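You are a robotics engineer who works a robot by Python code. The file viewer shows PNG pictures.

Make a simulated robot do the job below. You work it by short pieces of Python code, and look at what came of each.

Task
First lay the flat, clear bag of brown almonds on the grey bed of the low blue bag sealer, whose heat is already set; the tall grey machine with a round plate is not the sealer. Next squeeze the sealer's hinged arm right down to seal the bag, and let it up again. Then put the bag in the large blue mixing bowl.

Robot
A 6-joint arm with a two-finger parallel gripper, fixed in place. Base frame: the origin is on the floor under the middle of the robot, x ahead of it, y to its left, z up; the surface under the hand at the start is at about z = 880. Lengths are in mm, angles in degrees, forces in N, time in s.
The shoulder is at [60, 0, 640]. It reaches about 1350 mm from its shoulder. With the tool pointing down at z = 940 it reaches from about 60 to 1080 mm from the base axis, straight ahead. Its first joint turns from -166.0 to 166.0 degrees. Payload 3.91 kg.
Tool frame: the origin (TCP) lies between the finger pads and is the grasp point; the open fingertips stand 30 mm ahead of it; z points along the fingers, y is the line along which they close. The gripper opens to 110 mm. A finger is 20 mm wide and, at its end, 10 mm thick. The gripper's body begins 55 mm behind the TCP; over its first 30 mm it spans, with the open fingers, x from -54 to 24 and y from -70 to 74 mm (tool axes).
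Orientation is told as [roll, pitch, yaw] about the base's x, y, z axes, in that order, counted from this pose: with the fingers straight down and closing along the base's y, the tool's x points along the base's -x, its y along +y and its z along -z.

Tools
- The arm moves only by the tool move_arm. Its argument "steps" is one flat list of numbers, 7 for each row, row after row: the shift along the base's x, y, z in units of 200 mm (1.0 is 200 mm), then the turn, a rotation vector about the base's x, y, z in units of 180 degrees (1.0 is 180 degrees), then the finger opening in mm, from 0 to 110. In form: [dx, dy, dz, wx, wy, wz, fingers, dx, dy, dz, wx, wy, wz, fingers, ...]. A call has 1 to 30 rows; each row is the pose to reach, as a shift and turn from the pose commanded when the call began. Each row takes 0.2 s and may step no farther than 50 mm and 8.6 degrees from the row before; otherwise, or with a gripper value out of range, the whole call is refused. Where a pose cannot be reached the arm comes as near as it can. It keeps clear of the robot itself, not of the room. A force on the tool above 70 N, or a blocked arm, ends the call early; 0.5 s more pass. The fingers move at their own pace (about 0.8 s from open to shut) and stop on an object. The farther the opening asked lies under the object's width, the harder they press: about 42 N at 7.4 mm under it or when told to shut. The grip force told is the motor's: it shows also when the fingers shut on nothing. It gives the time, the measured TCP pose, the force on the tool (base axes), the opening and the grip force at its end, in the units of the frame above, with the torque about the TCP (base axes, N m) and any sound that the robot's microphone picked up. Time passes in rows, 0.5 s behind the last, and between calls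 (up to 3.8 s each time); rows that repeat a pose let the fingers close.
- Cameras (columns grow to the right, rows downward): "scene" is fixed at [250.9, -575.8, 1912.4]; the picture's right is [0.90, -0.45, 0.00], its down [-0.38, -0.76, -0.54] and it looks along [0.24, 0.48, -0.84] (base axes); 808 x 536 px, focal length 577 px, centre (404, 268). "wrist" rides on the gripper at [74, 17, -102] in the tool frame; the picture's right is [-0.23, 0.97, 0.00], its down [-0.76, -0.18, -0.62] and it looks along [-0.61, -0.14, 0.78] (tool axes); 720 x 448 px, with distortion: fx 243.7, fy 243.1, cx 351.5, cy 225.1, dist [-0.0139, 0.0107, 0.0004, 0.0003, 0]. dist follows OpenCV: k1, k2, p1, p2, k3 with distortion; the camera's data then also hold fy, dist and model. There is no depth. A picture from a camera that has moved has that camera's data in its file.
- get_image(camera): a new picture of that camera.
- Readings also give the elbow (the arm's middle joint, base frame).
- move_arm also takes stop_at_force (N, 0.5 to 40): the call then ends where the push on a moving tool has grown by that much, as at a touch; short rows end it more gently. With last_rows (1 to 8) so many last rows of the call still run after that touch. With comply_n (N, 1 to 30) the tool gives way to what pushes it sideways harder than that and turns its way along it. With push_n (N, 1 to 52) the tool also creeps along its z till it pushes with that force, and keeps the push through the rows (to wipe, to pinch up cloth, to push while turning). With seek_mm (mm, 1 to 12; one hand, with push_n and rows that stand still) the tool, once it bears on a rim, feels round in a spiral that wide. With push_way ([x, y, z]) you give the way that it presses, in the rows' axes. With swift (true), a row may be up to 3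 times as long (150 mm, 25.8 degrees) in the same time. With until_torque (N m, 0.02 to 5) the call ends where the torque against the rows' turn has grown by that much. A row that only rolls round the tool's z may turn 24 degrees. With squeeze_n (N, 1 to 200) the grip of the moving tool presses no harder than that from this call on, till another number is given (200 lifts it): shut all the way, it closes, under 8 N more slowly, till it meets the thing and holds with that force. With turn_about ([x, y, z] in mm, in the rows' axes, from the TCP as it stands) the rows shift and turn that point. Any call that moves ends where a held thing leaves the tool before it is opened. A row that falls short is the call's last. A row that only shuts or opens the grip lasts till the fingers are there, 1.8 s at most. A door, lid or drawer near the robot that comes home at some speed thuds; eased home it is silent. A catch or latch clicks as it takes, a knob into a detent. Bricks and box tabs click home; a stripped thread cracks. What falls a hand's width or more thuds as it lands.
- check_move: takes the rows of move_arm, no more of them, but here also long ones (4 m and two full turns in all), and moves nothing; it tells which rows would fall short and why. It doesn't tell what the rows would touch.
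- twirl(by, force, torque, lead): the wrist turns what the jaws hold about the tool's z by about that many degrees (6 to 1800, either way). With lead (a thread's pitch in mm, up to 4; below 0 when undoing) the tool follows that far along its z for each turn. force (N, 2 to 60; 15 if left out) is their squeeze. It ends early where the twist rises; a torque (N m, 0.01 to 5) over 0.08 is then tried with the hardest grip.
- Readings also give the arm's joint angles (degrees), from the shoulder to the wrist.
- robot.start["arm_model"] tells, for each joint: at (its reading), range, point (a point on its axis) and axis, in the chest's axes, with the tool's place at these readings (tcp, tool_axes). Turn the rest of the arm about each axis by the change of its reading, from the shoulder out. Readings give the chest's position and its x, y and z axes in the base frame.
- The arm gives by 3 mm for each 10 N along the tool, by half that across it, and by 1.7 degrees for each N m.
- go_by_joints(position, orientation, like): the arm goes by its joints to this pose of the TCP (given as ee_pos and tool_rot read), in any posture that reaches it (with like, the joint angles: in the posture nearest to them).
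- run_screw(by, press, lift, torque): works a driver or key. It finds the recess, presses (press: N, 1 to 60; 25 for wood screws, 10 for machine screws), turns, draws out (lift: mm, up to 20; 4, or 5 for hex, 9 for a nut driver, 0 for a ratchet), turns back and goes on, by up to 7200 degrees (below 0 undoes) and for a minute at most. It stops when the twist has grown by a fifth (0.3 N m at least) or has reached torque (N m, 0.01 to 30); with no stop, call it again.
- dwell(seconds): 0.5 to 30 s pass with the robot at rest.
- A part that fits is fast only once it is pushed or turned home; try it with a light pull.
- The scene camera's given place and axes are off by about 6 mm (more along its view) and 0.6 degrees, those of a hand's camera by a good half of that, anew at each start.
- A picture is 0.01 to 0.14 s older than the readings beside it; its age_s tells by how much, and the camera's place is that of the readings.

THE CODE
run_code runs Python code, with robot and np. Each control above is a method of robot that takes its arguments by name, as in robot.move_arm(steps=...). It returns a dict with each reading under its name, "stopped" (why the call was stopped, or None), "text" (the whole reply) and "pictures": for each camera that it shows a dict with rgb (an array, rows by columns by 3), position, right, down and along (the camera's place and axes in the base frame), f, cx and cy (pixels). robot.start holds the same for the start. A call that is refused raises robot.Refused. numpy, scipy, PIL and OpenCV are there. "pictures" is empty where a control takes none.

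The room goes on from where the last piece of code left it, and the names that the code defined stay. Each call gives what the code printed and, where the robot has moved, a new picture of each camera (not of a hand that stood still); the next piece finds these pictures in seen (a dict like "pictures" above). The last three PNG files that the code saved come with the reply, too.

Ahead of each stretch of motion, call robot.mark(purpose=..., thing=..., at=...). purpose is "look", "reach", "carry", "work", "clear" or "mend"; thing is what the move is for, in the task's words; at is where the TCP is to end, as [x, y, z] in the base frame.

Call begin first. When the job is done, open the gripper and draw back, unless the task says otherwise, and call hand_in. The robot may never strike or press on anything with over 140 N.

Request:
begin()

```text
The code runs in /workdir/runs/start0.
time: 0.0
ee_pos: [590.9, 62.0, 1303.4]
tool_rot: [0.0, -0.3, 0.0]
ft_force: [0.1, -0.1, -1.5]
moment: [0.0, -0.02, -0.02]
gripper_width: 110.2
grasp_force: 0.1
joint angles: [-6.6, 0.9, 0.0, 63.5, 0.0, 115.2, 6.6]
elbow: [114.0, 7.2, 1230.6]
chest position: [61.4, -0.4, 638.1]
chest axes: [[1.0, 0.0, -0.0028], [0.0, 1.0, -0.0002], [0.0028, 0.0002, 1.0]]
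at 0 s; pictures: scene, wrist
```

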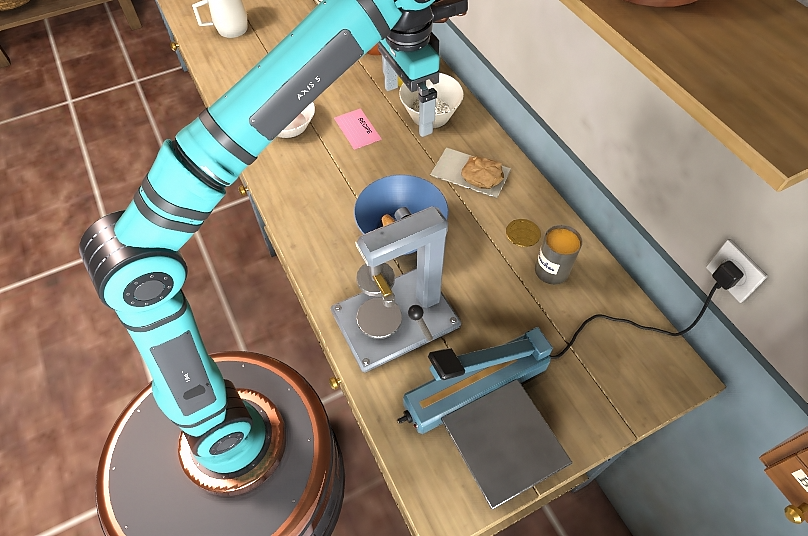

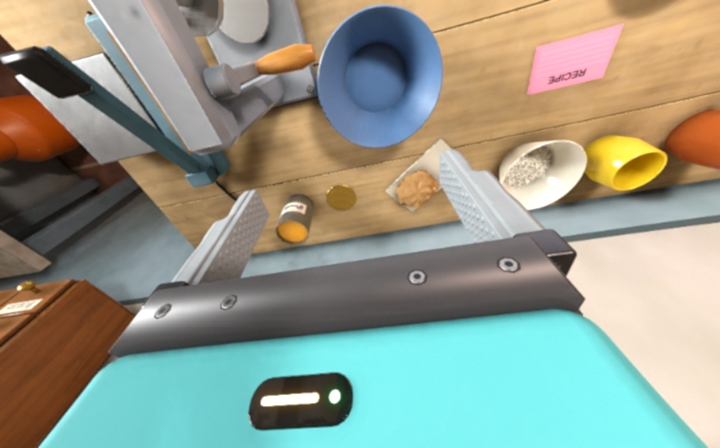

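```python
from PIL import Image
import cv2, json
st=robot.start
print(st.keys())
for k,v in st['pictures'].items():
    print(k,{a:(b if a!='rgb' else b.shape) for a,b in v.items()})
print(st['arm_model'])
def crop(p,box,s,name):
    im=Image.fromarray(p['rgb']).crop(box)
    im=im.resize((int(im.width*s),int(im.height*s)),Image.BICUBIC)
    im.save(name)
S0=st['pictures']['scene'];W0=st['pictures']['wrist']
crop(S0,(410,125,530,215),9,'a.png')
crop(S0,(380,300,600,520),5,'b.png')
crop(W0,(360,120,480,230),8,'c.png')
```

```text
dict_keys(['stopped', 'text', 'time', 'ee_pos', 'tool_rot', 'ft_force', 'moment', 'gripper_width', 'grasp_force', 'joint angles', 'elbow', 'chest position', 'chest axes', 'pictures', 'arm_model'])
scene {'position': array([ 250.9, -575.8, 1912.4]), 'right': array([ 0.895, -0.446,  0.   ]), 'down': array([-0.3765, -0.7556, -0.5359]), 'along': array([ 0.239 ,  0.4797, -0.8443]), 'f': 577.2, 'cx': 404.0, 'cy': 268.0, 'age_s': 0.051, 'rgb': (536, 808, 3)}
wrist {'position': array([ 516.7,   76.9, 1404.1]), 'right': array([2.260e-01, 9.742e-01, 6.000e-04]), 'down': array([ 0.7595, -0.1765,  0.626 ]), 'along': array([ 0.61  , -0.1411, -0.7798]), 'f': 243.7, 'cx': 351.5, 'cy': 225.1, 'fy': 243.1, 'dist': array([-0.0139,  0.0107,  0.0004,  0.0003,  0.    ]), 'model': 'radial', 'age_s': 0.044, 'rgb': (448, 720, 3)}
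{'at': [-6.63, 0.9, 0.0, 63.49, -0.02, 115.16, 6.62], 'range': [[-164.0, 164.0], [-84.0, 118.0], [0.0, 0.0], [2.0, 147.0], [-164.0, 164.0], [-115.0, 115.0], [-172.0, 172.0]], 'point': [[-1.4, -0.1, -149.3], [-1.8, -0.1, 0.7], [0.4, 0.1, 178.5], [51.6, 6.1, 592.9], [188.3, 22.0, 710.6], [521.1, 60.7, 872.5], [521.9, 60.8, 802.5]], 'axis': [[0.0028, 0.0002, -1.0], [-0.1154, 0.9933, -0.0001], [0.0, 0.0, 0.0], [-0.1154, 0.9933, -0.0001], [0.8945, 0.104, 0.4349], [-0.1153, 0.9933, -0.0004], [0.0107, 0.0009, -0.9999]], 'slides': [False, False, False, False, False, False, False], 'tcp': [523.3, 60.9, 667.5], 'tool_axes': [[-0.9999, 0.0, -0.0107], [0.0, 1.0, 0.0009], [0.0107, 0.0009, -0.9999]]}
at 0 s; pictures: a.png, b.png, c.png
```

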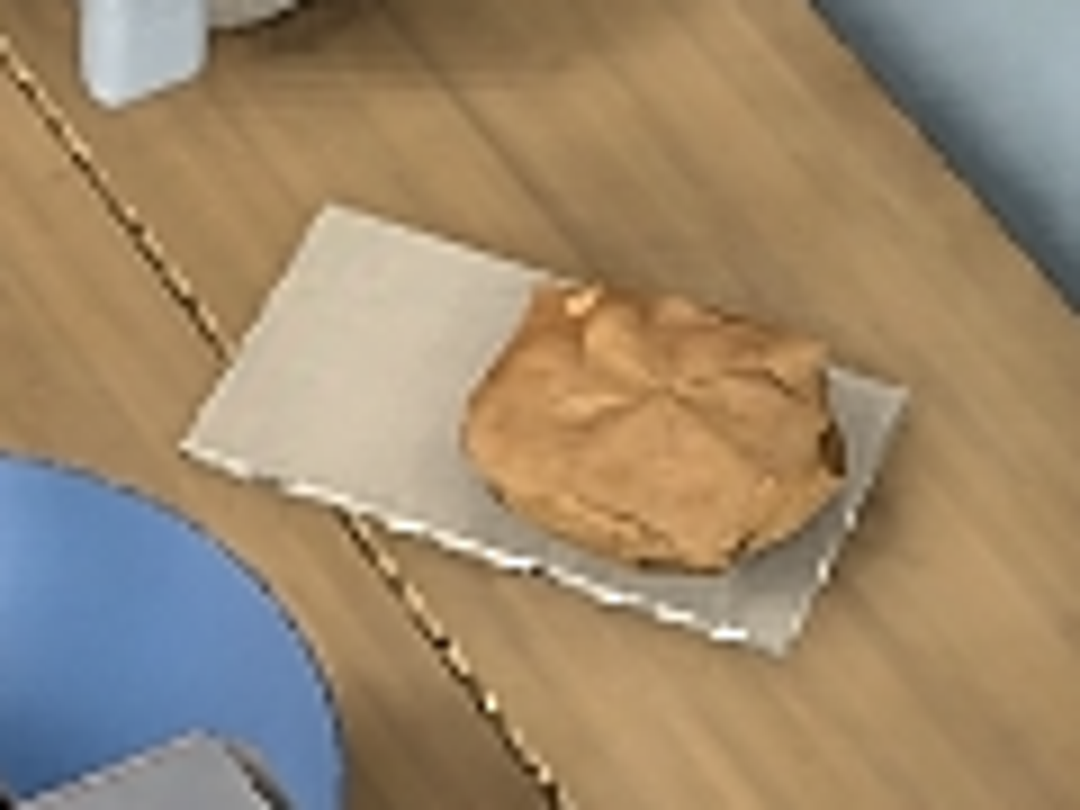

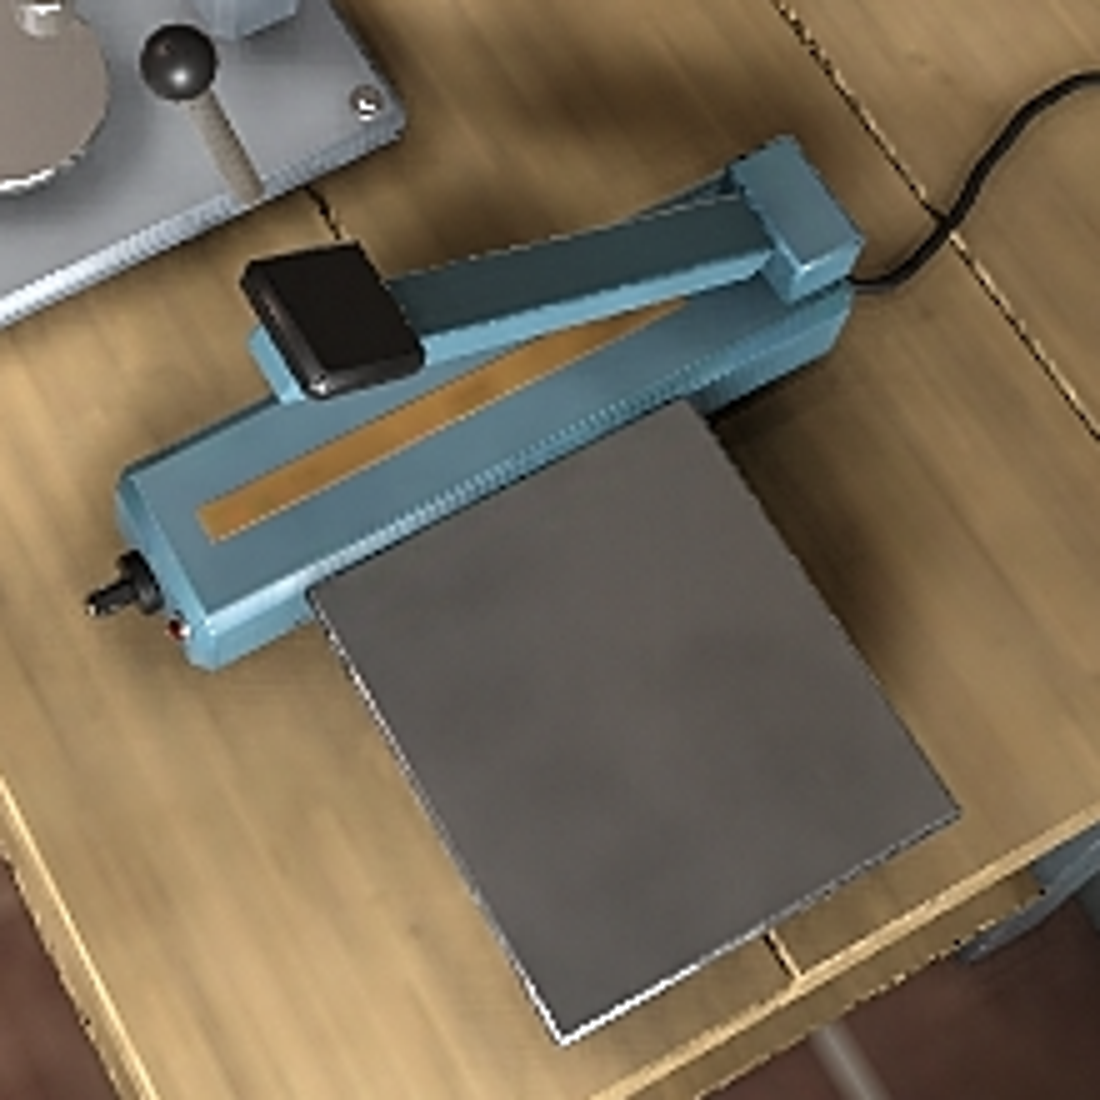

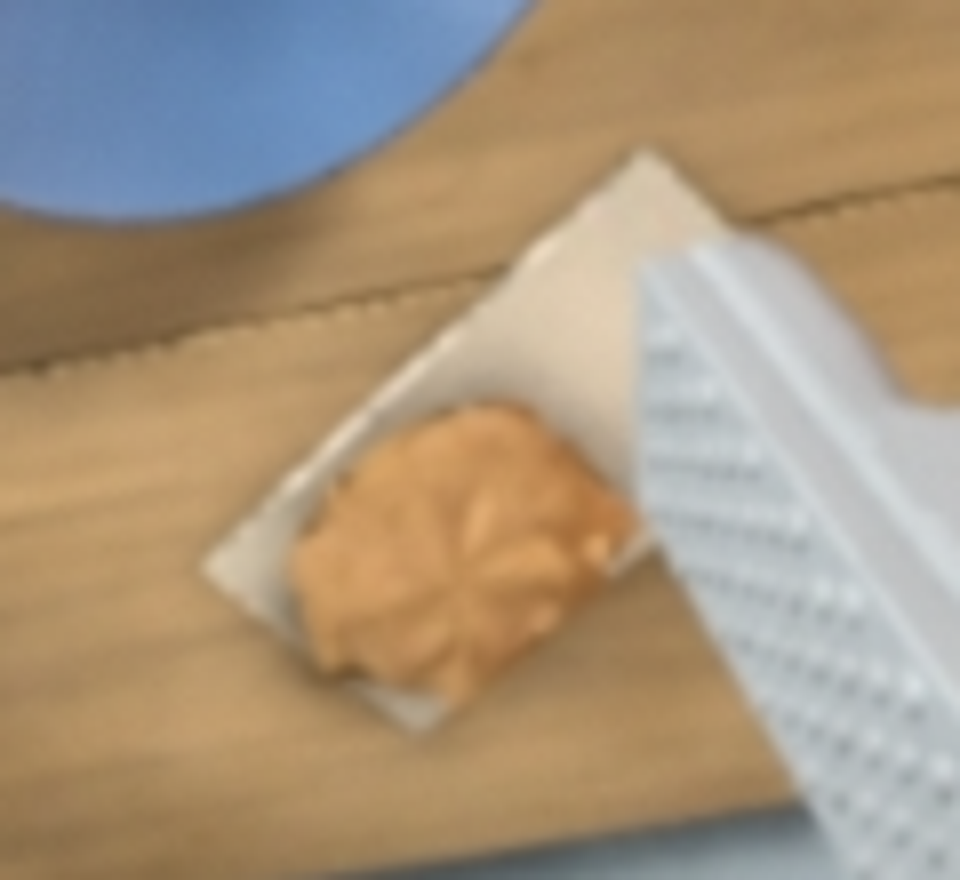

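```python
def ray(p,u,v):
    if 'dist' in p:
        K=np.array([[p['f'],0,p['cx']],[0,p.get('fy',p['f']),p['cy']],[0,0,1]])
        x,y=cv2.undistortPoints(np.array([[[u,v]]],float),K,np.array(p['dist']))[0,0]
    else:
        x,y=(u-p['cx'])/p['f'],(v-p['cy'])/p['f']
    d=np.array(p['along'])+x*np.array(p['right'])+y*np.array(p['down'])
    return np.array(p['position'],float),d/np.linalg.norm(d)
def onz(p,u,v,z):
    o,d=ray(p,u,v); return o+d*(z-o[2])/d[2]
def tri(*obs):
    A=np.zeros((3,3));b=np.zeros(3);R=[]
    for p,u,v in obs:
        o,d=ray(p,u,v);M=np.eye(3)-np.outer(d,d);A+=M;b+=M@o;R.append((o,M))
    X=np.linalg.solve(A,b)
    return X.round(1),[round(float(np.linalg.norm(M@(X-o))),1) for o,M in R]
def proj(p,X):
    X=np.atleast_2d(np.array(X,float))-p['position']
    x=X@p['right']/(X@p['along']);y=X@p['down']/(X@p['along'])
    if 'dist' in p:
        k1,k2,p1,p2,k3=p['dist'];r2=x*x+y*y;c=1+k1*r2+k2*r2**2+k3*r2**3
        x,y=x*c+2*p1*x*y+p2*(r2+2*x*x),y*c+p1*(r2+2*y*y)+2*p2*x*y
    return np.c_[p['cx']+p['f']*x,p['cy']+p.get('fy',p['f'])*y]
np.set_printoptions(suppress=True,precision=1)
a=lambda u,v:(S0,410+u/9,125+v/9)
b=lambda u,v:(S0,380+u/5,300+v/5)
c=lambda u,v:(W0,360+u/8,120+v/8)
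print('bag corners')
print(tri(a(183,447),c(645,145)))
print(tri(a(783,655),c(200,568)))
print(tri(a(910,388),c(418,738)))
print('lump top',tri(a(665,392),c(458,585)))
for q in [(183,447),(330,203),(910,388),(783,655)]:
    print(onz(*a(*q),882))
crop(W0,(0,0,260,210),4.5,'a.png')
crop(S0,(320,160,480,380),5,'b.png')
crop(W0,(160,0,460,170),4,'c.png')
```

```text
bag corners
(array([728.8, 224.4, 872.7]), [9.5, 9.5])
(array([826.1,  86.6, 885.5]), [8.6, 8.6])
(array([897.7, 144. , 895.2]), [9.0, 9.0])
lump top (array([829.8, 157.2, 914.1]), [9.7, 9.7])
[714.3 215.1 882. ]
[790.7 274.4 882. ]
[895.6 147.7 882. ]
[818.3  85.2 882. ]
at 0 s; pictures: a.png, b.png, c.png
```

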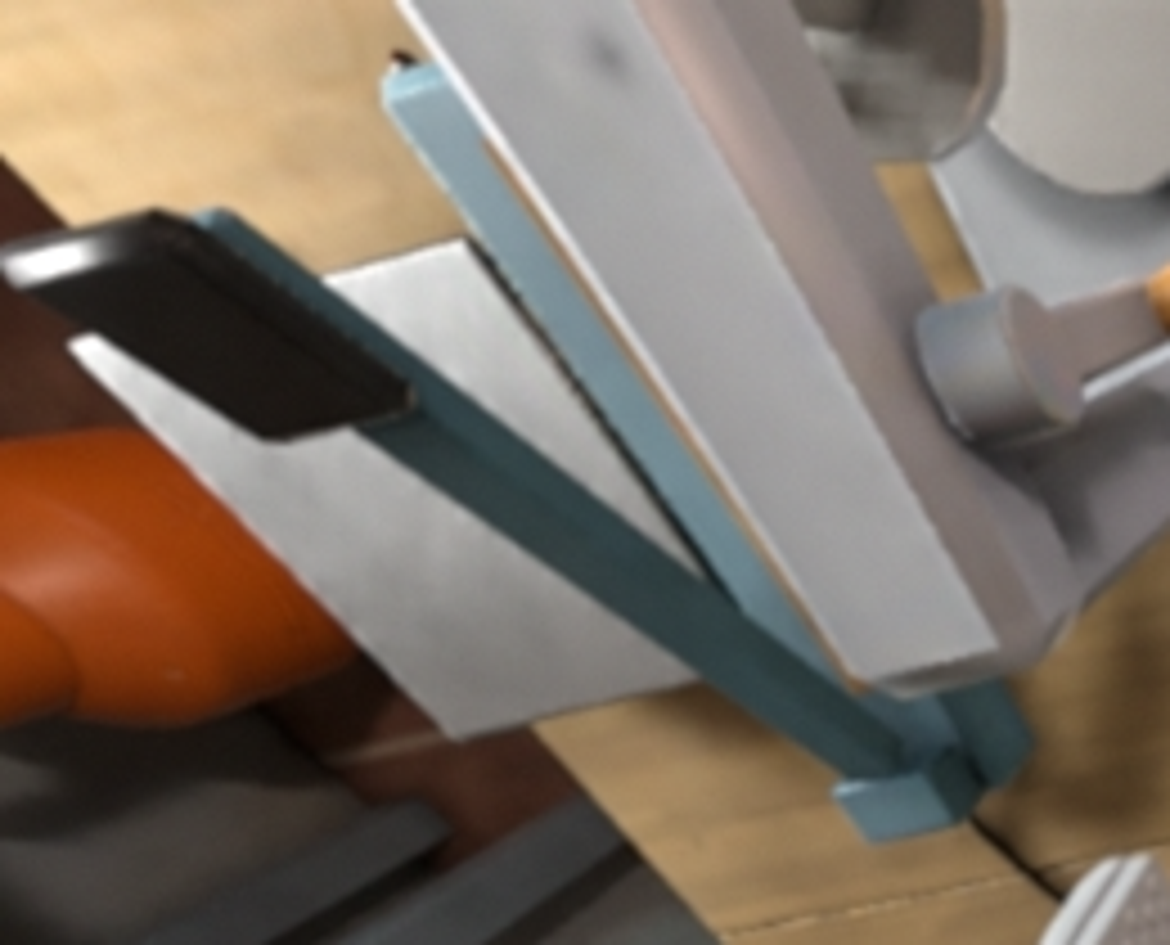

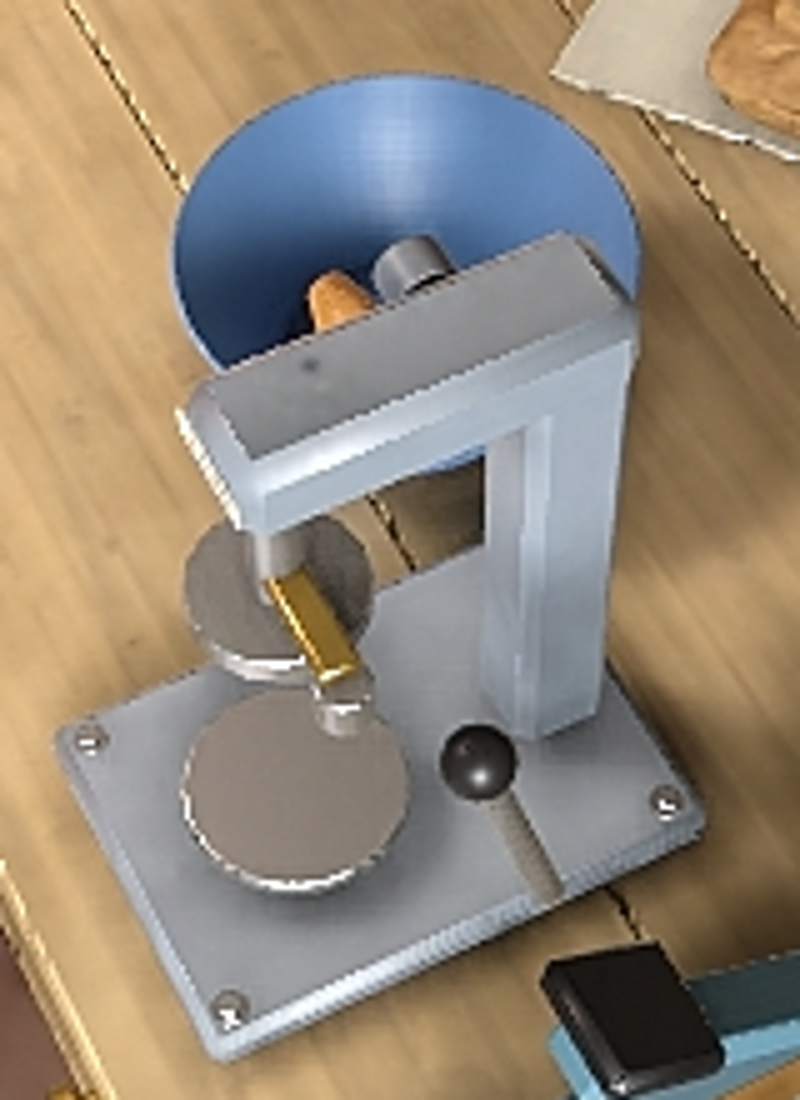

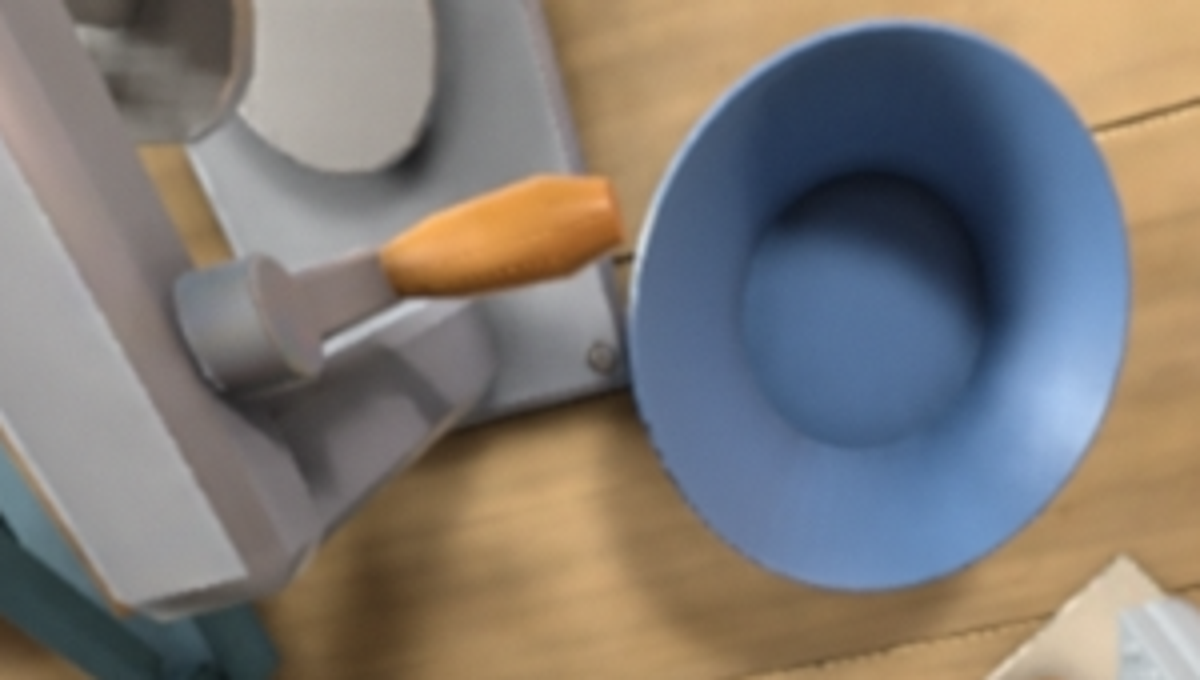

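```python
wa=lambda u,v:(W0,u/4.5,v/4.5)
sb=lambda u,v:(S0,320+u/5,160+v/5)
wc=lambda u,v:(W0,160+u/4,v/4)
print('bed near-robot, sealer side',tri(b(308,592),wa(468,238)))
print('bed near-robot, outer',tri(b(563,1043),wa(68,343)))
print('bed far outer',tri(b(962,815),wa(452,740)))
print('strip front -y',tri(b(216,543),wa(483,145)))
print('hinge top corner',tri(b(805,268),wa(835,790)),tri(b(864,240),wa(868,842)))
print('pad',tri(b(425,355),wa(272,440)),tri(b(310,380),wa(5,268)),tri(b(358,243),wa(412,392)),tri(b(243,262),wa(155,212)))
print('tall top dot',tri(sb(311,365),wa(603,52)))
print('tall top corner',tri(sb(565,236),wa(995,645)),tri(sb(625,308),wa(868,682)))
print('handle tip',tri(sb(328,280),wc(612,210)))
for z in (940,960,980,1000):
    P=np.array([onz(*wc(*q),z) for q in [(632,300),(880,20),(1130,270),(865,592),(700,130),(1050,480),(1050,80),(700,510)]])
    Q=np.array([onz(*sb(*q),z) for q in [(172,260),(400,72),(642,250),(250,120),(550,112),(215,360),(440,470)]])
    for T in (P,Q):
        A=np.c_[2*T[:,:2],np.ones(len(T))];s=np.linalg.lstsq(A,(T[:,:2]**2).sum(1),rcond=None)[0]
        print(z,s[:2],np.sqrt(s[2]+s[0]**2+s[1]**2))
print('wrist bag',[onz(*c(*q),882) for q in [(645,145),(200,568),(418,738)]])
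print('fingers in scene', proj(S0,[[590.9,62-55,1273.4],[590.9,62+55,1273.4]]))
crop(S0,(370,20,470,150),8,'a.png')
```

```text
bed near-robot, sealer side (array([ 453.4, -320.1,  919.5]), [1.5, 1.5])
bed near-robot, outer (array([ 453.7, -486.4,  923. ]), [0.6, 0.6])
bed far outer (array([ 610.6, -485.2,  926.3]), [1.0, 1.0])
strip front -y (array([ 432.9, -290.9,  921.3]), [2.1, 2.1])
hinge top corner (array([ 663.1, -304.3,  954.5]), [1.8, 1.8]) (array([ 688.7, -304.9,  955.9]), [2.7, 2.7])
pad (array([ 497. , -304.1, 1053.4]), [2.6, 2.6]) (array([ 455.7, -302.9, 1075.7]), [3.3, 3.3]) (array([ 496.3, -259.3, 1049.7]), [1.2, 1.2]) (array([ 454.5, -258.6, 1075.3]), [2.1, 2.1])
tall top dot (array([ 465.8,  -76.4, 1162.8]), [4.6, 4.6])
tall top corner (array([ 565.2,  -66.4, 1165.6]), [7.1, 7.1]) (array([ 567.9, -100.2, 1164.1]), [5.8, 5.8])
handle tip (array([ 520.5,   30. , 1052.2]), [5.7, 5.7])
940 [599.1 105.6] 102.50830963409233
940 [585.9 105. ] 102.63564937718738
960 [595.6 104.4] 98.09080006140653
960 [579.  91.] 100.5246734541346
980 [592.  103.1] 93.67329048872455
980 [572.1  77. ] 98.41369753107111
1000 [588.5 101.9] 89.25578091603924
1000 [565.2  63. ] 96.30272160799107
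wrist bag [array([735.2, 222.2, 882. ]), array([838.3,  87.5, 882. ]), array([918.9, 148.4, 882. ])]
fingers in scene [[432.4 123.2]
 [401.2  80.8]]
at 0 s; pictures: a.png
```

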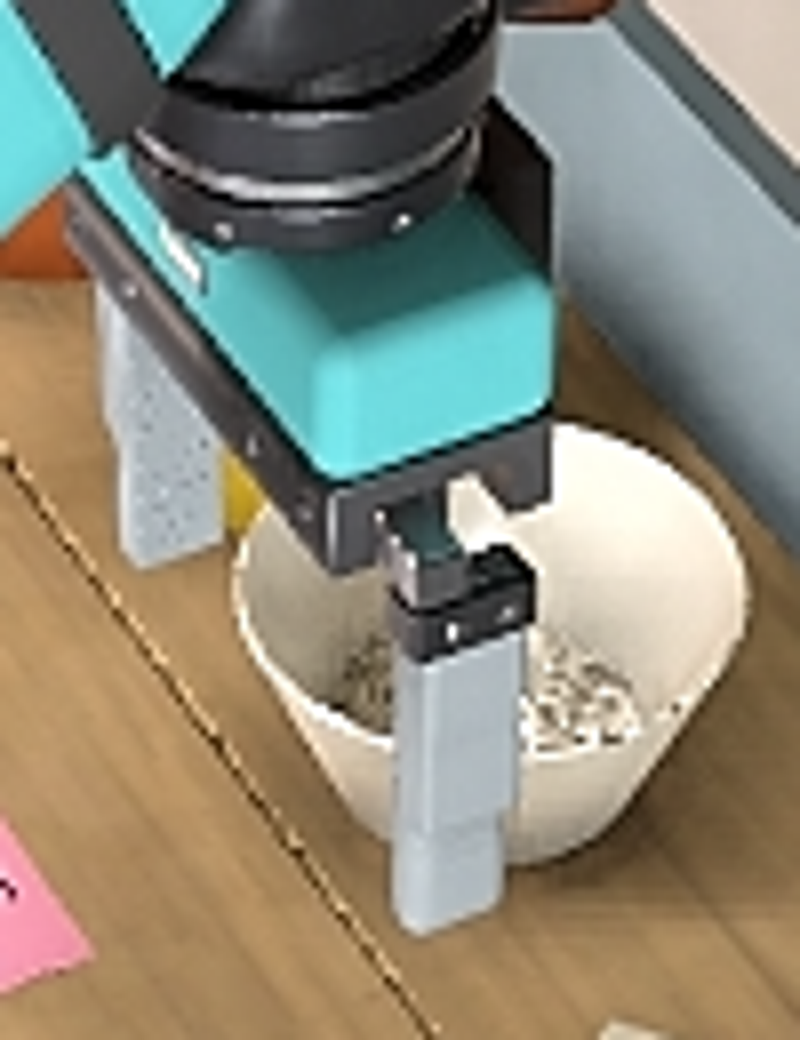

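```python
from scipy.spatial.transform import Rotation as Rot
from PIL import ImageDraw
R0=np.diag([-1.,1,-1])
def Rtool(rpy): return Rot.from_euler('xyz',rpy,degrees=True).as_matrix()@R0
def ov(p,box,s,name,pts=(),lines=(),P=None):
    P=P or p
    im=Image.fromarray(p['rgb']).crop(box)
    im=im.resize((int(im.width*s),int(im.height*s)),Image.BICUBIC)
    d=ImageDraw.Draw(im)
    f=lambda X:(proj(P,X)-np.array(box[:2]))*s
    for X in pts:
        u,v=f(X)[0]; d.ellipse([u-3,v-3,u+3,v+3],outline='red')
    for L in lines:
        L=np.array(L,float)
        Q=np.vstack([np.linspace(L[i],L[i+1],8) for i in range(len(L)-1)])
        d.line([tuple(q) for q in f(Q)],fill='lime')
    im.save(name)
Rt=Rtool(st['tool_rot']);T=np.array(st['ee_pos'])
tips=[T+Rt@np.array([x,y,30]) for x in(-10,10) for y in (-55,55,-65,65)]
ov(W0,(190,125,510,290),4,'a.png',tips)
crop(W0,(480,10,680,215),5,'b.png')
crop(S0,(320,90,600,300),4.5,'c.png')
```

```text
at 0 s; pictures: a.png, b.png, c.png
```

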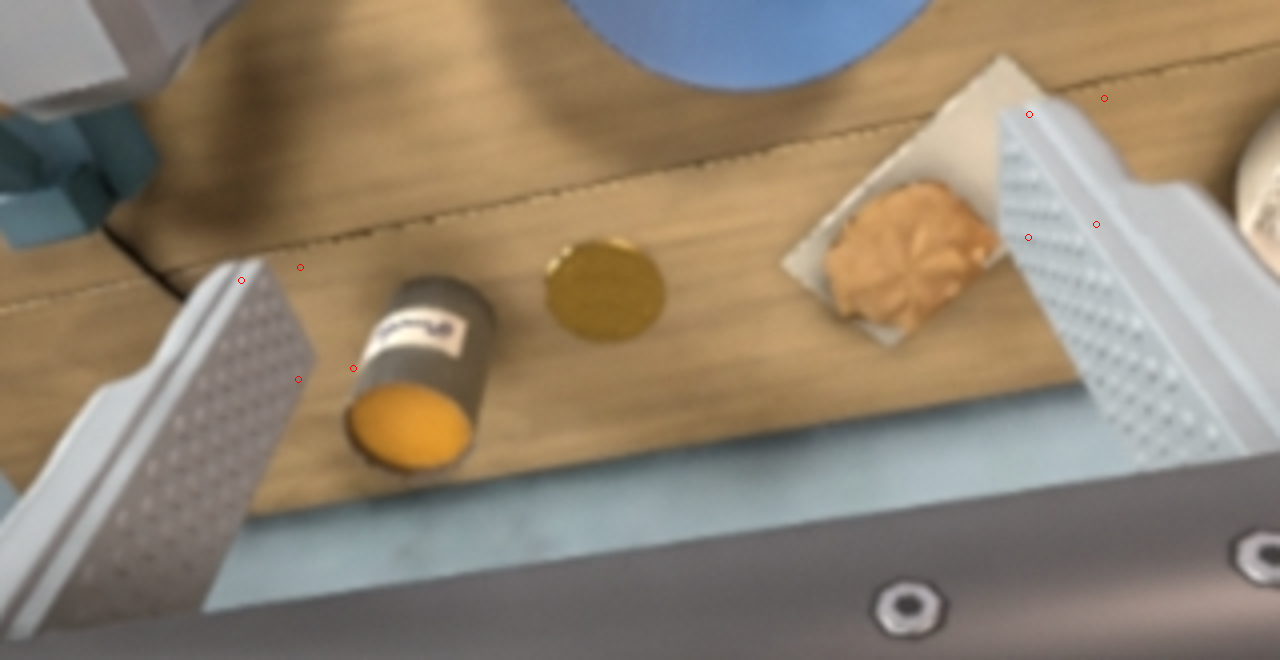

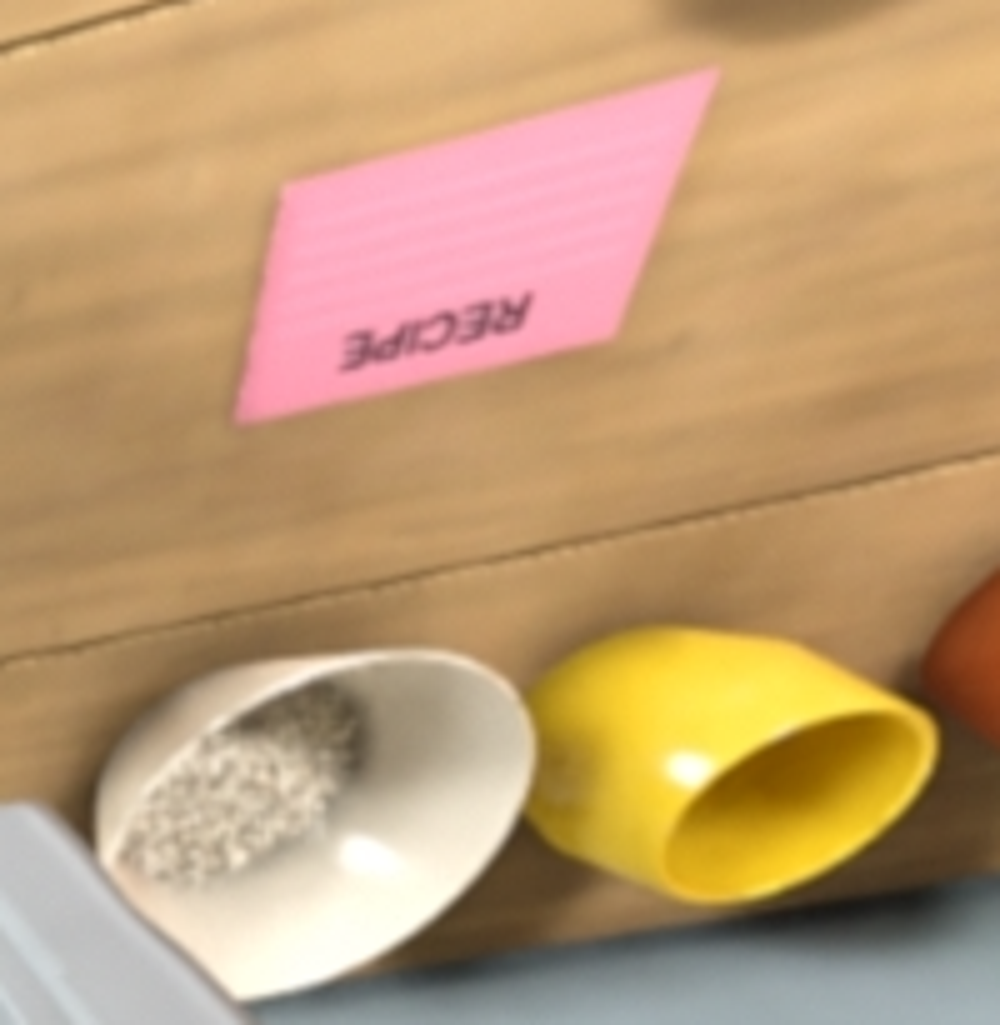

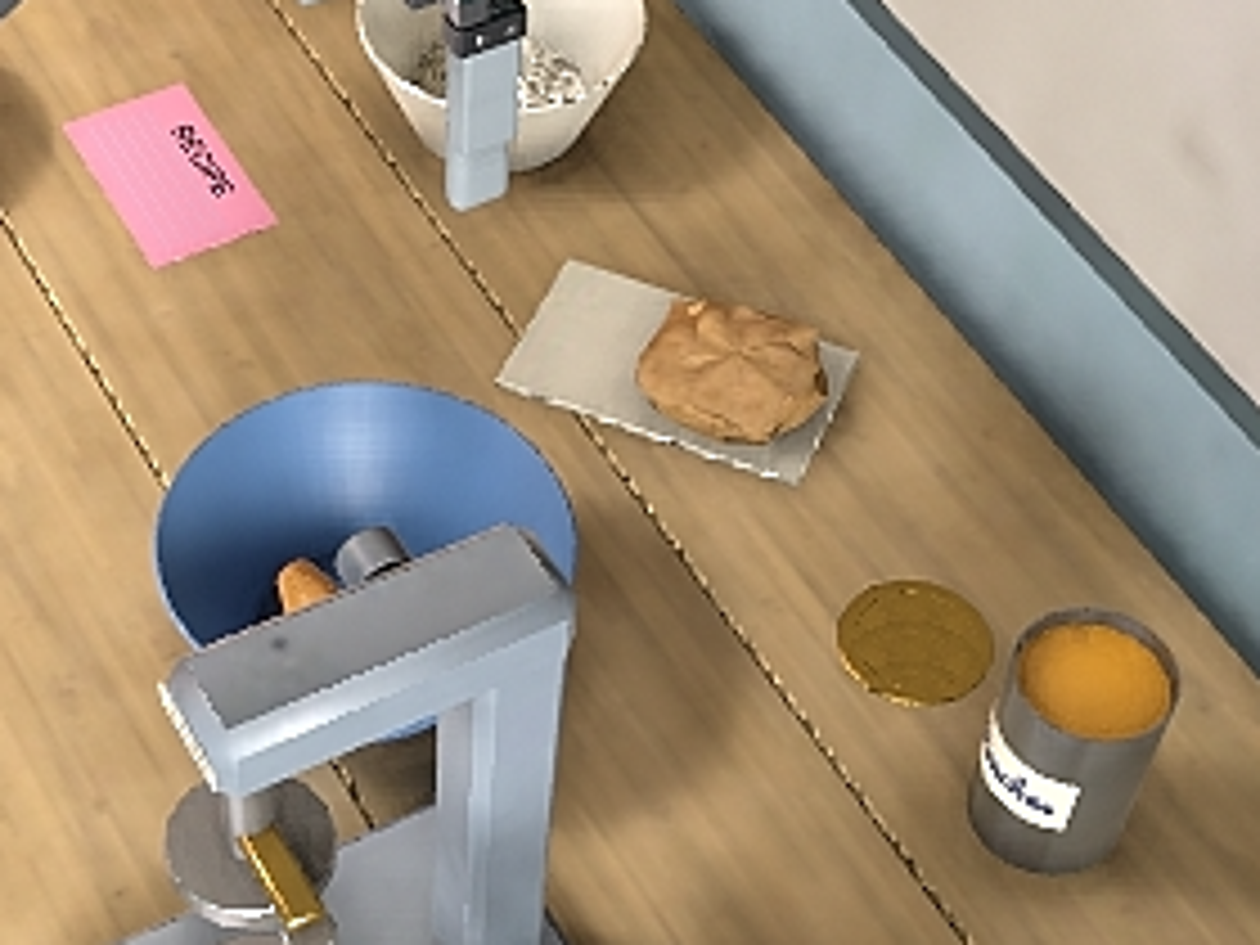

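```python
from scipy.optimize import least_squares
def corr(p,x):
    # x: 3 shift (cam axes, mm), 3 rot (cam axes, deg)
    A=np.c_[p['right'],p['down'],p['along']]
    U,_,Vt=np.linalg.svd(A);A=U@Vt
    B=A@Rot.from_rotvec(np.radians(x[3:6])).as_matrix()
    q=dict(p);q['position']=np.array(p['position'])+A@x[:3]
    q['right'],q['down'],q['along']=B.T
    return q
CAL=np.zeros(12)
def C(p,x=None):
    x=CAL if x is None else x
    return corr(p,x[6:12] if 'dist' in p else x[:6])
wb=lambda u,v:(W0,480+u/5,10+v/5)
wf=lambda u,v:(W0,190+u/4,125+v/4)
sc=lambda u,v:(S0,320+u/4.5,90+v/4.5)
sf=lambda u,v:(S0,370+u/8,20+v/8)
PTS={
'card1':[sc(62,127),wb(720,66)],'card2':[sc(184,83),wb(617,338)],'card3':[sc(278,224),wb(233,424)],'card4':[sc(156,269),wb(281,186)],
'bagML':[a(180,447),c(645,143)],'bagBL':[a(783,657),c(198,568)],'bagBR':[a(912,388),c(418,740)],
'lump':[a(665,392),c(458,585)],
'lid':[sc(915,641),wf(605,290)],'can':[sc(1097,675),wf(409,428)],
'bed1':[b(308,592),wa(468,238)],'bed2':[b(563,1045),wa(66,343)],'bed3':[b(962,815),wa(452,740)],
'strip1':[b(216,543),wa(483,145)],'hinge1':[b(805,268),wa(835,790)],'hinge2':[b(864,240),wa(868,842)],
'dot':[sb(311,365),wa(603,52)],
}
ZP={'card1':(880.5,0),'card2':(880.5,0),'card3':(880.5,0),'card4':(880.5,0),'lid':(882,0)}
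KN=[(sf(134,570),T+Rt@[10,55,30],1.2),(sf(224,543),T+Rt@[-10,55,30],1.2),(sf(412,938),T+Rt@[10,-65,30],1.5),(sf(505,905),T+Rt@[-10,-65,30],1.5),
 (wf(262,260),T+Rt@[10,-55,30],2),(wf(316,357),T+Rt@[-10,-55,30],2),(wf(1001,114),T+Rt@[10,55,30],2),(wf(1000,240),T+Rt@[-10,55,30],2)]
def ba():
    global CAL,XP,DZ
    names=list(PTS)
    X0=np.array([tri(*PTS[n])[0] for n in names])
    sig=np.array([4,4,7,.5,.5,.5,2.5,2.5,2.5,.3,.3,.3])
    def res(v):
        x=v[:12];dz=v[12];X=v[13:].reshape(-1,3);r=list(x/sig)+[dz/3]
        cache={}
        def cc(p):
            if id(p) not in cache: cache[id(p)]=C(p,x)
            return cache[id(p)]
        for n,P in zip(names,X):
            for p,u,w in PTS[n]: r+=list((proj(cc(p),P)[0]-[u,w])/0.6)
            if n in ZP: r.append((P[2]-ZP[n][0]-dz)/0.7)
        for (p,u,w),P,s in KN: r+=list((proj(cc(p),P)[0]-[u,w])/s)
        return np.array(r)
    s=least_squares(res,np.r_[CAL,0,X0.ravel()],loss='soft_l1',f_scale=1.5)
    CAL=s.x[:12];DZ=s.x[12];XP=dict(zip(names,s.x[13:].reshape(-1,3)))
    print('cal',CAL.round(2).tolist(),'table dz',round(DZ,1),'cost',round(s.cost,1))
    for n in names: print(n,XP[n],[np.round(proj(C(p),XP[n])[0]-[u,w],1).tolist() for p,u,w in PTS[n]])
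    print([np.round(proj(C(p),P)[0]-[u,w],1).tolist() for (p,u,w),P,s in KN])
ba()
def ctri(*obs): return tri(*[(C(p),u,v) for p,u,v in obs])
def cz(o,z): return onz(C(o[0]),o[1],o[2],z)
print([cz(a(*q),883) for q in [(183,447),(330,203),(910,388),(783,655)]])
print('pad',ctri(b(425,355),wa(272,440)),ctri(b(310,380),wa(5,268)),ctri(b(358,243),wa(412,392)),ctri(b(243,262),wa(155,212)))
```

```text
cal [3.64, -0.45, -0.98, 0.71, 0.32, 0.98, 5.08, -0.07, 1.29, -0.23, 0.02, -0.32] table dz 0.5 cost 10.1
card1 [613.1 514.5 881. ] [[-0.0, -0.1], [-0.0, -0.0]]
card2 [690.2 516.3 881. ] [[-0.3, -0.3], [-0.2, 0.0]]
card3 [688.5 387.  881. ] [[0.2, 0.0], [0.0, -0.1]]
card4 [613.2 386.5 881. ] [[0.0, 0.3], [0.1, 0.1]]
bagML [735.  224.1 887.6] [[-0.1, 0.1], [0.0, 0.1]]
bagBL [838.7  91.  885.9] [[0.1, -0.1], [-0.1, -0.2]]
bagBR [917.4 151.9 888.3] [[0.1, -0.1], [-0.1, -0.2]]
lump [845.2 164.  911.4] [[0.2, -0.2], [-0.1, -0.2]]
lid [837.4 -18.4 882.5] [[-0.3, 0.3], [0.1, 0.4]]
can [ 837.6 -128.3  988.3] [[-0.3, 0.3], [0.1, 0.5]]
bed1 [ 460.8 -312.6  926.5] [[0.1, -0.0], [0.0, -0.0]]
bed2 [ 459.6 -479.7  928.1] [[-0.1, 0.0], [-0.0, 0.1]]
bed3 [ 616.5 -480.2  929.1] [[0.3, -0.1], [-0.0, -0.4]]
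strip1 [ 441.  -283.2  928.9] [[0.4, -0.1], [0.0, -0.3]]
hinge1 [ 670.5 -300.2  957.7] [[-0.4, 0.2], [0.1, 0.6]]
hinge2 [ 696.3 -301.1  958.3] [[-0.1, 0.0], [0.0, 0.1]]
dot [ 474.8  -69.8 1169.5] [[-0.1, 0.0], [-0.0, 0.0]]
[[0.6, -0.1], [0.1, -0.5], [0.4, -0.3], [0.1, -0.4], [0.8, 0.3], [1.0, 1.5], [-0.6, -1.2], [-0.3, -1.4]]
[array([738.2, 227.4, 883. ]), array([817. , 286.8, 883. ]), array([919.9, 155.6, 883. ]), array([840.2,  93.2, 883. ])]
pad (array([ 504.2, -298.1, 1057.3]), [0.2, 0.2]) (array([ 463.1, -296.3, 1079.6]), [1.1, 1.1]) (array([ 503.8, -253.2, 1054.3]), [1.8, 1.8]) (array([ 462.2, -251.9, 1079.9]), [0.6, 0.6])
at 0 s; pictures: none, as the robot has not moved
```

```python
from scipy.interpolate import CubicSpline, PchipInterpolator
def Rg(yaw,tilt=0):
    # yaw: direction of tool -x (towards bag mouth); tilt>0: fingers lean towards the mouth, body away from it
    return Rot.from_euler('z',yaw,degrees=True).as_matrix()@Rot.from_euler('y',-tilt,degrees=True).as_matrix()@R0
print(Rg(90,15).round(2).tolist())
cmd={'p':np.array(st['ee_pos'],float),'R':Rtool(st['tool_rot']),'yt':(0.,0.3),'g':110.}
def plan(wps,vmax=42,wmax=7.5,ramp=3,nmin=3):
    # wps: list of (x,y,z,yaw,tilt,grip); smooth path from the commanded pose
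    W=np.array([np.r_[cmd['p'],cmd['yt'],cmd['g']]]+[list(w) for w in wps],float)
    dl=np.maximum(np.linalg.norm(np.diff(W[:,:3],axis=0),axis=1)/vmax,np.linalg.norm(np.diff(W[:,3:5],axis=0),axis=1)/wmax)
    s=np.r_[0,np.cumsum(np.maximum(dl,1e-3))]
    f=PchipInterpolator(s,W)
    ss=np.linspace(0,s[-1],600);D=f(ss)
    d=np.maximum(np.linalg.norm(np.diff(D[:,:3],axis=0),axis=1)/vmax,np.linalg.norm(np.diff(D[:,3:5],axis=0),axis=1)/wmax)+1e-9
    L=np.r_[0,np.cumsum(d)]
    n=nmin
    while True:
        k=np.arange(n)+.5;v=np.minimum(1,np.minimum(k,n-k)/ramp)
        if v.sum()>=L[-1]:break
        n+=1
    q=np.cumsum(v)/v.sum()*L[-1]
    return f(np.interp(q,L,ss))
def rows(P):
    out=[]
    for w in P:
        rv=Rot.from_matrix(Rg(w[3],w[4])@cmd['R'].T).as_rotvec()/np.pi
        out+=list((w[:3]-cmd['p'])/200)+list(rv)+[float(np.clip(w[5],0,110))]
    return [float(x) for x in out]
def show(r):
    print({k:r.get(k) for k in ['time','stopped','ee_pos','tool_rot','ft_force','moment','gripper_width','grasp_force','joint angles']})
def go(P,**kw):
    global last
    P=np.array(P,float)
    last=robot.move_arm(steps=rows(P),**kw)
    w=P[-1]
    cmd.update(p=w[:3].copy(),R=Rg(w[3],w[4]),yt=(w[3],w[4]),g=w[5])
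    print(last['text'])
    return last
G=np.array([845.,164.,918.]);zt=Rg(127.9,15)[:,2]
pre=np.array([850,157,1000.])
P=plan([(680,115,1160,62,6,110),(*pre,127.9,15,110)])
print(len(P));print(P)
print(robot.check_move(steps=rows(P))['text'])
print(robot.check_move(steps=rows(np.array([[850,157,1000,127.9,15,110],[845,164,918,127.9,15,110],[760,100,1080,120,15,110],[660,-60,1230,110,15,110],[560,-330,1200,95,15,110],[538,-430,1000,90,15,110],[538,-365,965,90,15,110]])))['text'])
```

```text
[[-0.0, -1.0, 0.0], [-0.97, 0.0, 0.26], [-0.26, 0.0, -0.97]]
21
[[ 592.    63.1 1300.7    1.2    0.4  110. ]
 [ 595.4   66.5 1292.6    4.8    0.6  110. ]
 [ 601.6   72.1 1279.1   10.7    1.1  110. ]
 [ 610.1   78.6 1262.9   17.8    1.7  110. ]
 [ 619.5   85.  1246.5   25.     2.3  110. ]
 [ 629.7   91.2 1230.    32.1    2.9  110. ]
 [ 640.7   97.2 1213.5   39.2    3.6  110. ]
 [ 652.3  103.  1196.9   46.3    4.3  110. ]
 [ 664.6  108.6 1180.2   53.4    5.1  110. ]
 [ 677.4  113.9 1163.4   60.6    5.8  110. ]
 [ 690.9  119.1 1146.5   67.7    6.6  110. ]
 [ 705.6  124.1 1129.6   74.8    7.5  110. ]
 [ 721.6  129.  1112.6   81.9    8.4  110. ]
 [ 738.7  133.8 1095.5   89.     9.3  110. ]
 [ 756.9  138.4 1078.3   96.1   10.2  110. ]
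 [ 776.1  142.9 1061.   103.1   11.2  110. ]
 [ 796.2  147.1 1043.7  110.2   12.3  110. ]
 [ 817.2  151.2 1026.3  117.3   13.3  110. ]
 [ 835.2  154.5 1011.7  123.2   14.3  110. ]
 [ 846.3  156.4 1002.9  126.7   14.8  110. ]
 [ 850.   157.  1000.   127.9   15.   110. ]]
every row is in reach
every row is in reach
at 0 s; pictures: scene, wrist
```

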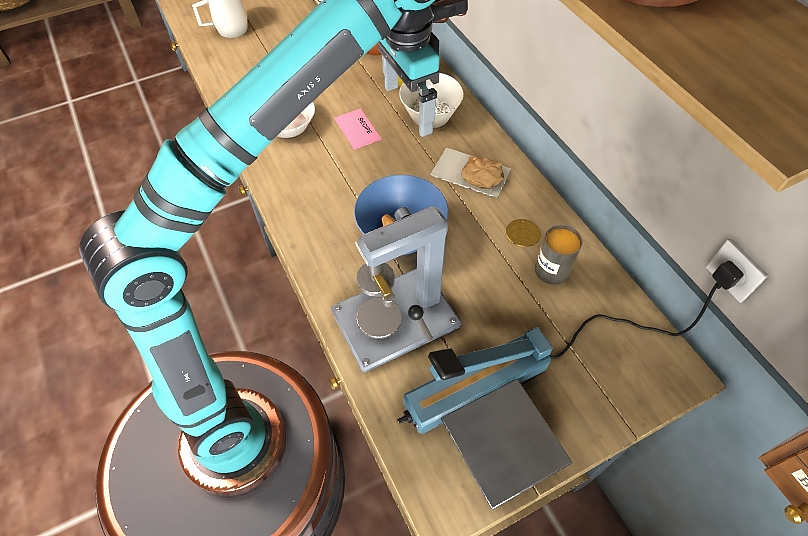

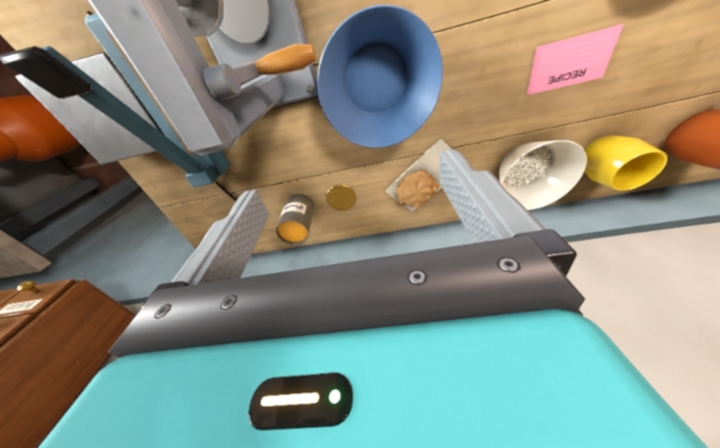

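```python
Sc=C(S0)
print('table back edge',[onz(Sc,*q,880) for q in [(725,387),(470,90),(600,243)]])
print('wrist table edge',[cz(wf(*q),880) for q in [(250,517),(1080,385)]])
def onx(p,u,v,x):
    o,d=ray(p,u,v); return o+d*(x-o[0])/d[0]
for x in (960,980,1000,1030,1060):
    print(x,'rail top',[onx(Sc,*q,x) for q in [(516,90),(600,184),(808,408)]],'wrist',onx(C(W0),700,216,x),onx(C(W0),600,231,x))
for x in (700,750,800,850): print('shelf',x,onx(Sc,778,190,x),onx(Sc,560,0,x))
crop(S0,(540,0,808,330),3.5,'a.png')
crop(S0,(350,0,490,110),7,'b.png')
```

```text
table back edge [array([ 972.2, -494.1,  880. ]), array([979.6, 445. , 880. ]), array([ 972.5, -118.8,  880. ])]
wrist table edge [array([ 977. , -335.7,  880. ]), array([982.8, 278.2, 880. ])]
960 rail top [array([ 960. ,  239.3, 1038.9]), array([ 960. ,  -68.1, 1029.5]), array([ 960. , -592.5, 1027.4])] wrist [ 960.   691.3 1006.8] [ 960.   519.6 1009.3]
980 rail top [array([ 980. ,  262.5, 1014.1]), array([ 980. ,  -53.6, 1004.4]), array([ 980. , -592.9, 1002.3])] wrist [980.  718.9 988.8] [980.  539.5 991.4]
1000 rail top [array([1000. ,  285.6,  989.3]), array([1000. ,  -39.2,  979.4]), array([1000. , -593.4,  977.2])] wrist [1000.   746.5  970.9] [1000.   559.3  973.6]
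1030 rail top [array([1030. ,  320.3,  952.2]), array([1030. ,  -17.5,  941.8]), array([1030. , -594. ,  939.6])] wrist [1030.   787.9  943.9] [1030.   589.1  946.8]
1060 rail top [array([1060.,  355.,  915.]), array([1060. ,    4.1,  904.2]), array([1060. , -594.6,  901.9])] wrist [1060.   829.4  917. ] [1060.   618.8  920.1]
shelf 700 [ 700.  -431.1 1523.3] [ 700.  -106.8 1523.5]
shelf 750 [ 750.  -414.7 1479.5] [ 750.   -54.  1479.7]
shelf 800 [ 800.  -398.2 1435.7] [ 800.    -1.2 1436. ]
shelf 850 [ 850.  -381.8 1392. ] [ 850.    51.6 1392.3]
at 0 s; pictures: a.png, b.png
```

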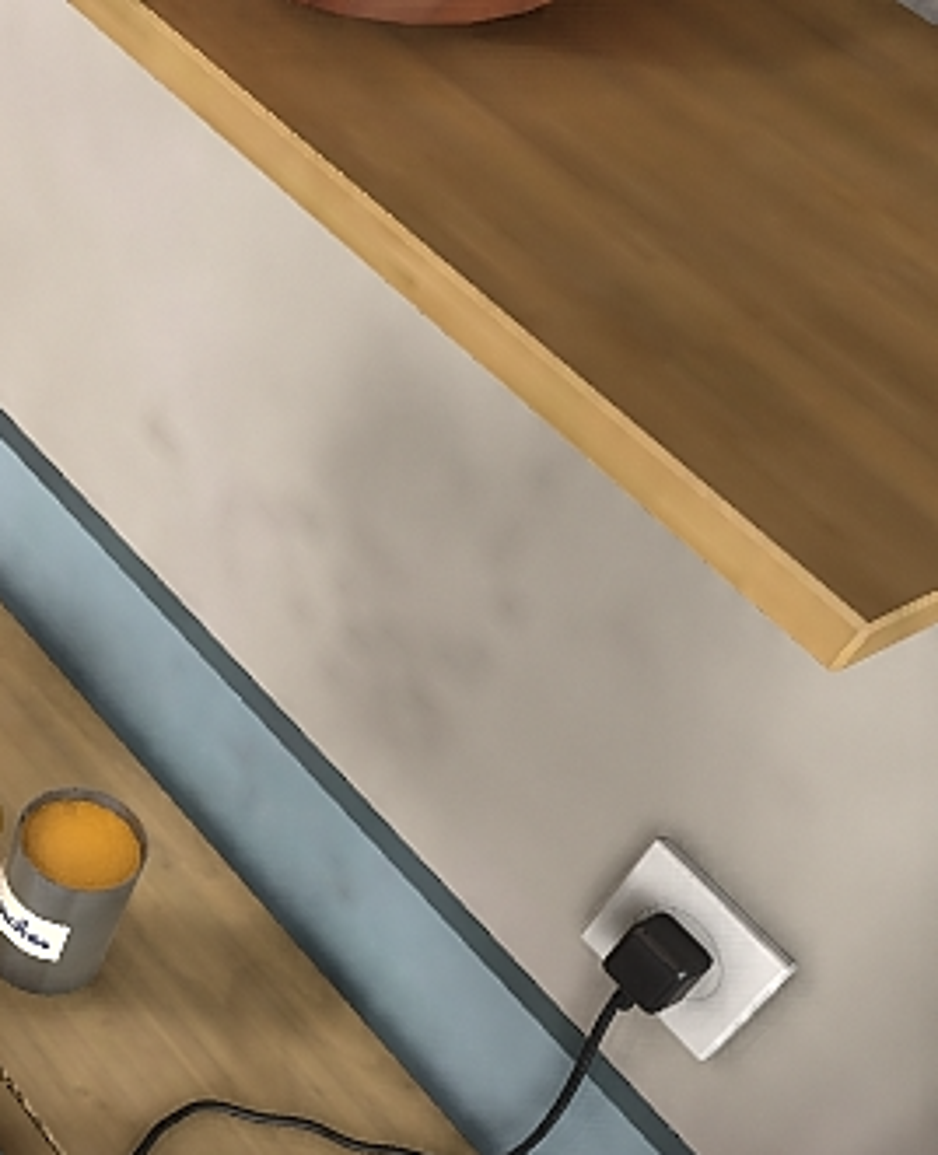

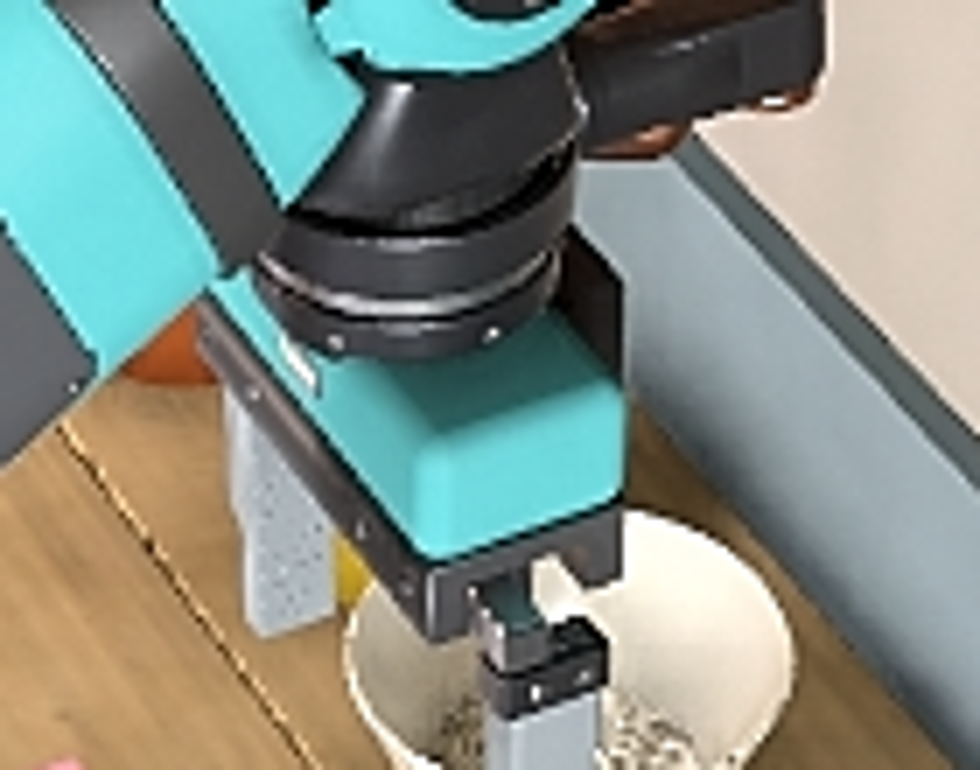

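```python
robot.mark(purpose='reach',thing='bag of almonds',at=[845,164,918])
P=plan([(675,115,1150,62,6,110),(850,157,990,127.9,15,110)])
r=go(P)
```

```text
time: 5.5
ee_pos: [849.7, 155.9, 990.4]
tool_rot: [0.1, -15.2, 127.9]
ft_force: [0.0, -0.2, 0.2]
moment: [0.02, -0.03, -0.01]
gripper_width: 110.2
grasp_force: 0.1
joint angles: [-7.8, 23.2, 0.0, 68.9, 13.2, 95.2, -119.7]
elbow: [331.1, 38.7, 1165.4]
joints allow a turn about the tool's z of: [290.0, -50.0]
chest position: [62.8, -0.6, 638.7]
chest axes: [[1.0, 0.0, -0.0048], [0.0, 1.0, -0.0005], [0.0048, 0.0005, 1.0]]
at 6 s; pictures: scene, wrist
```

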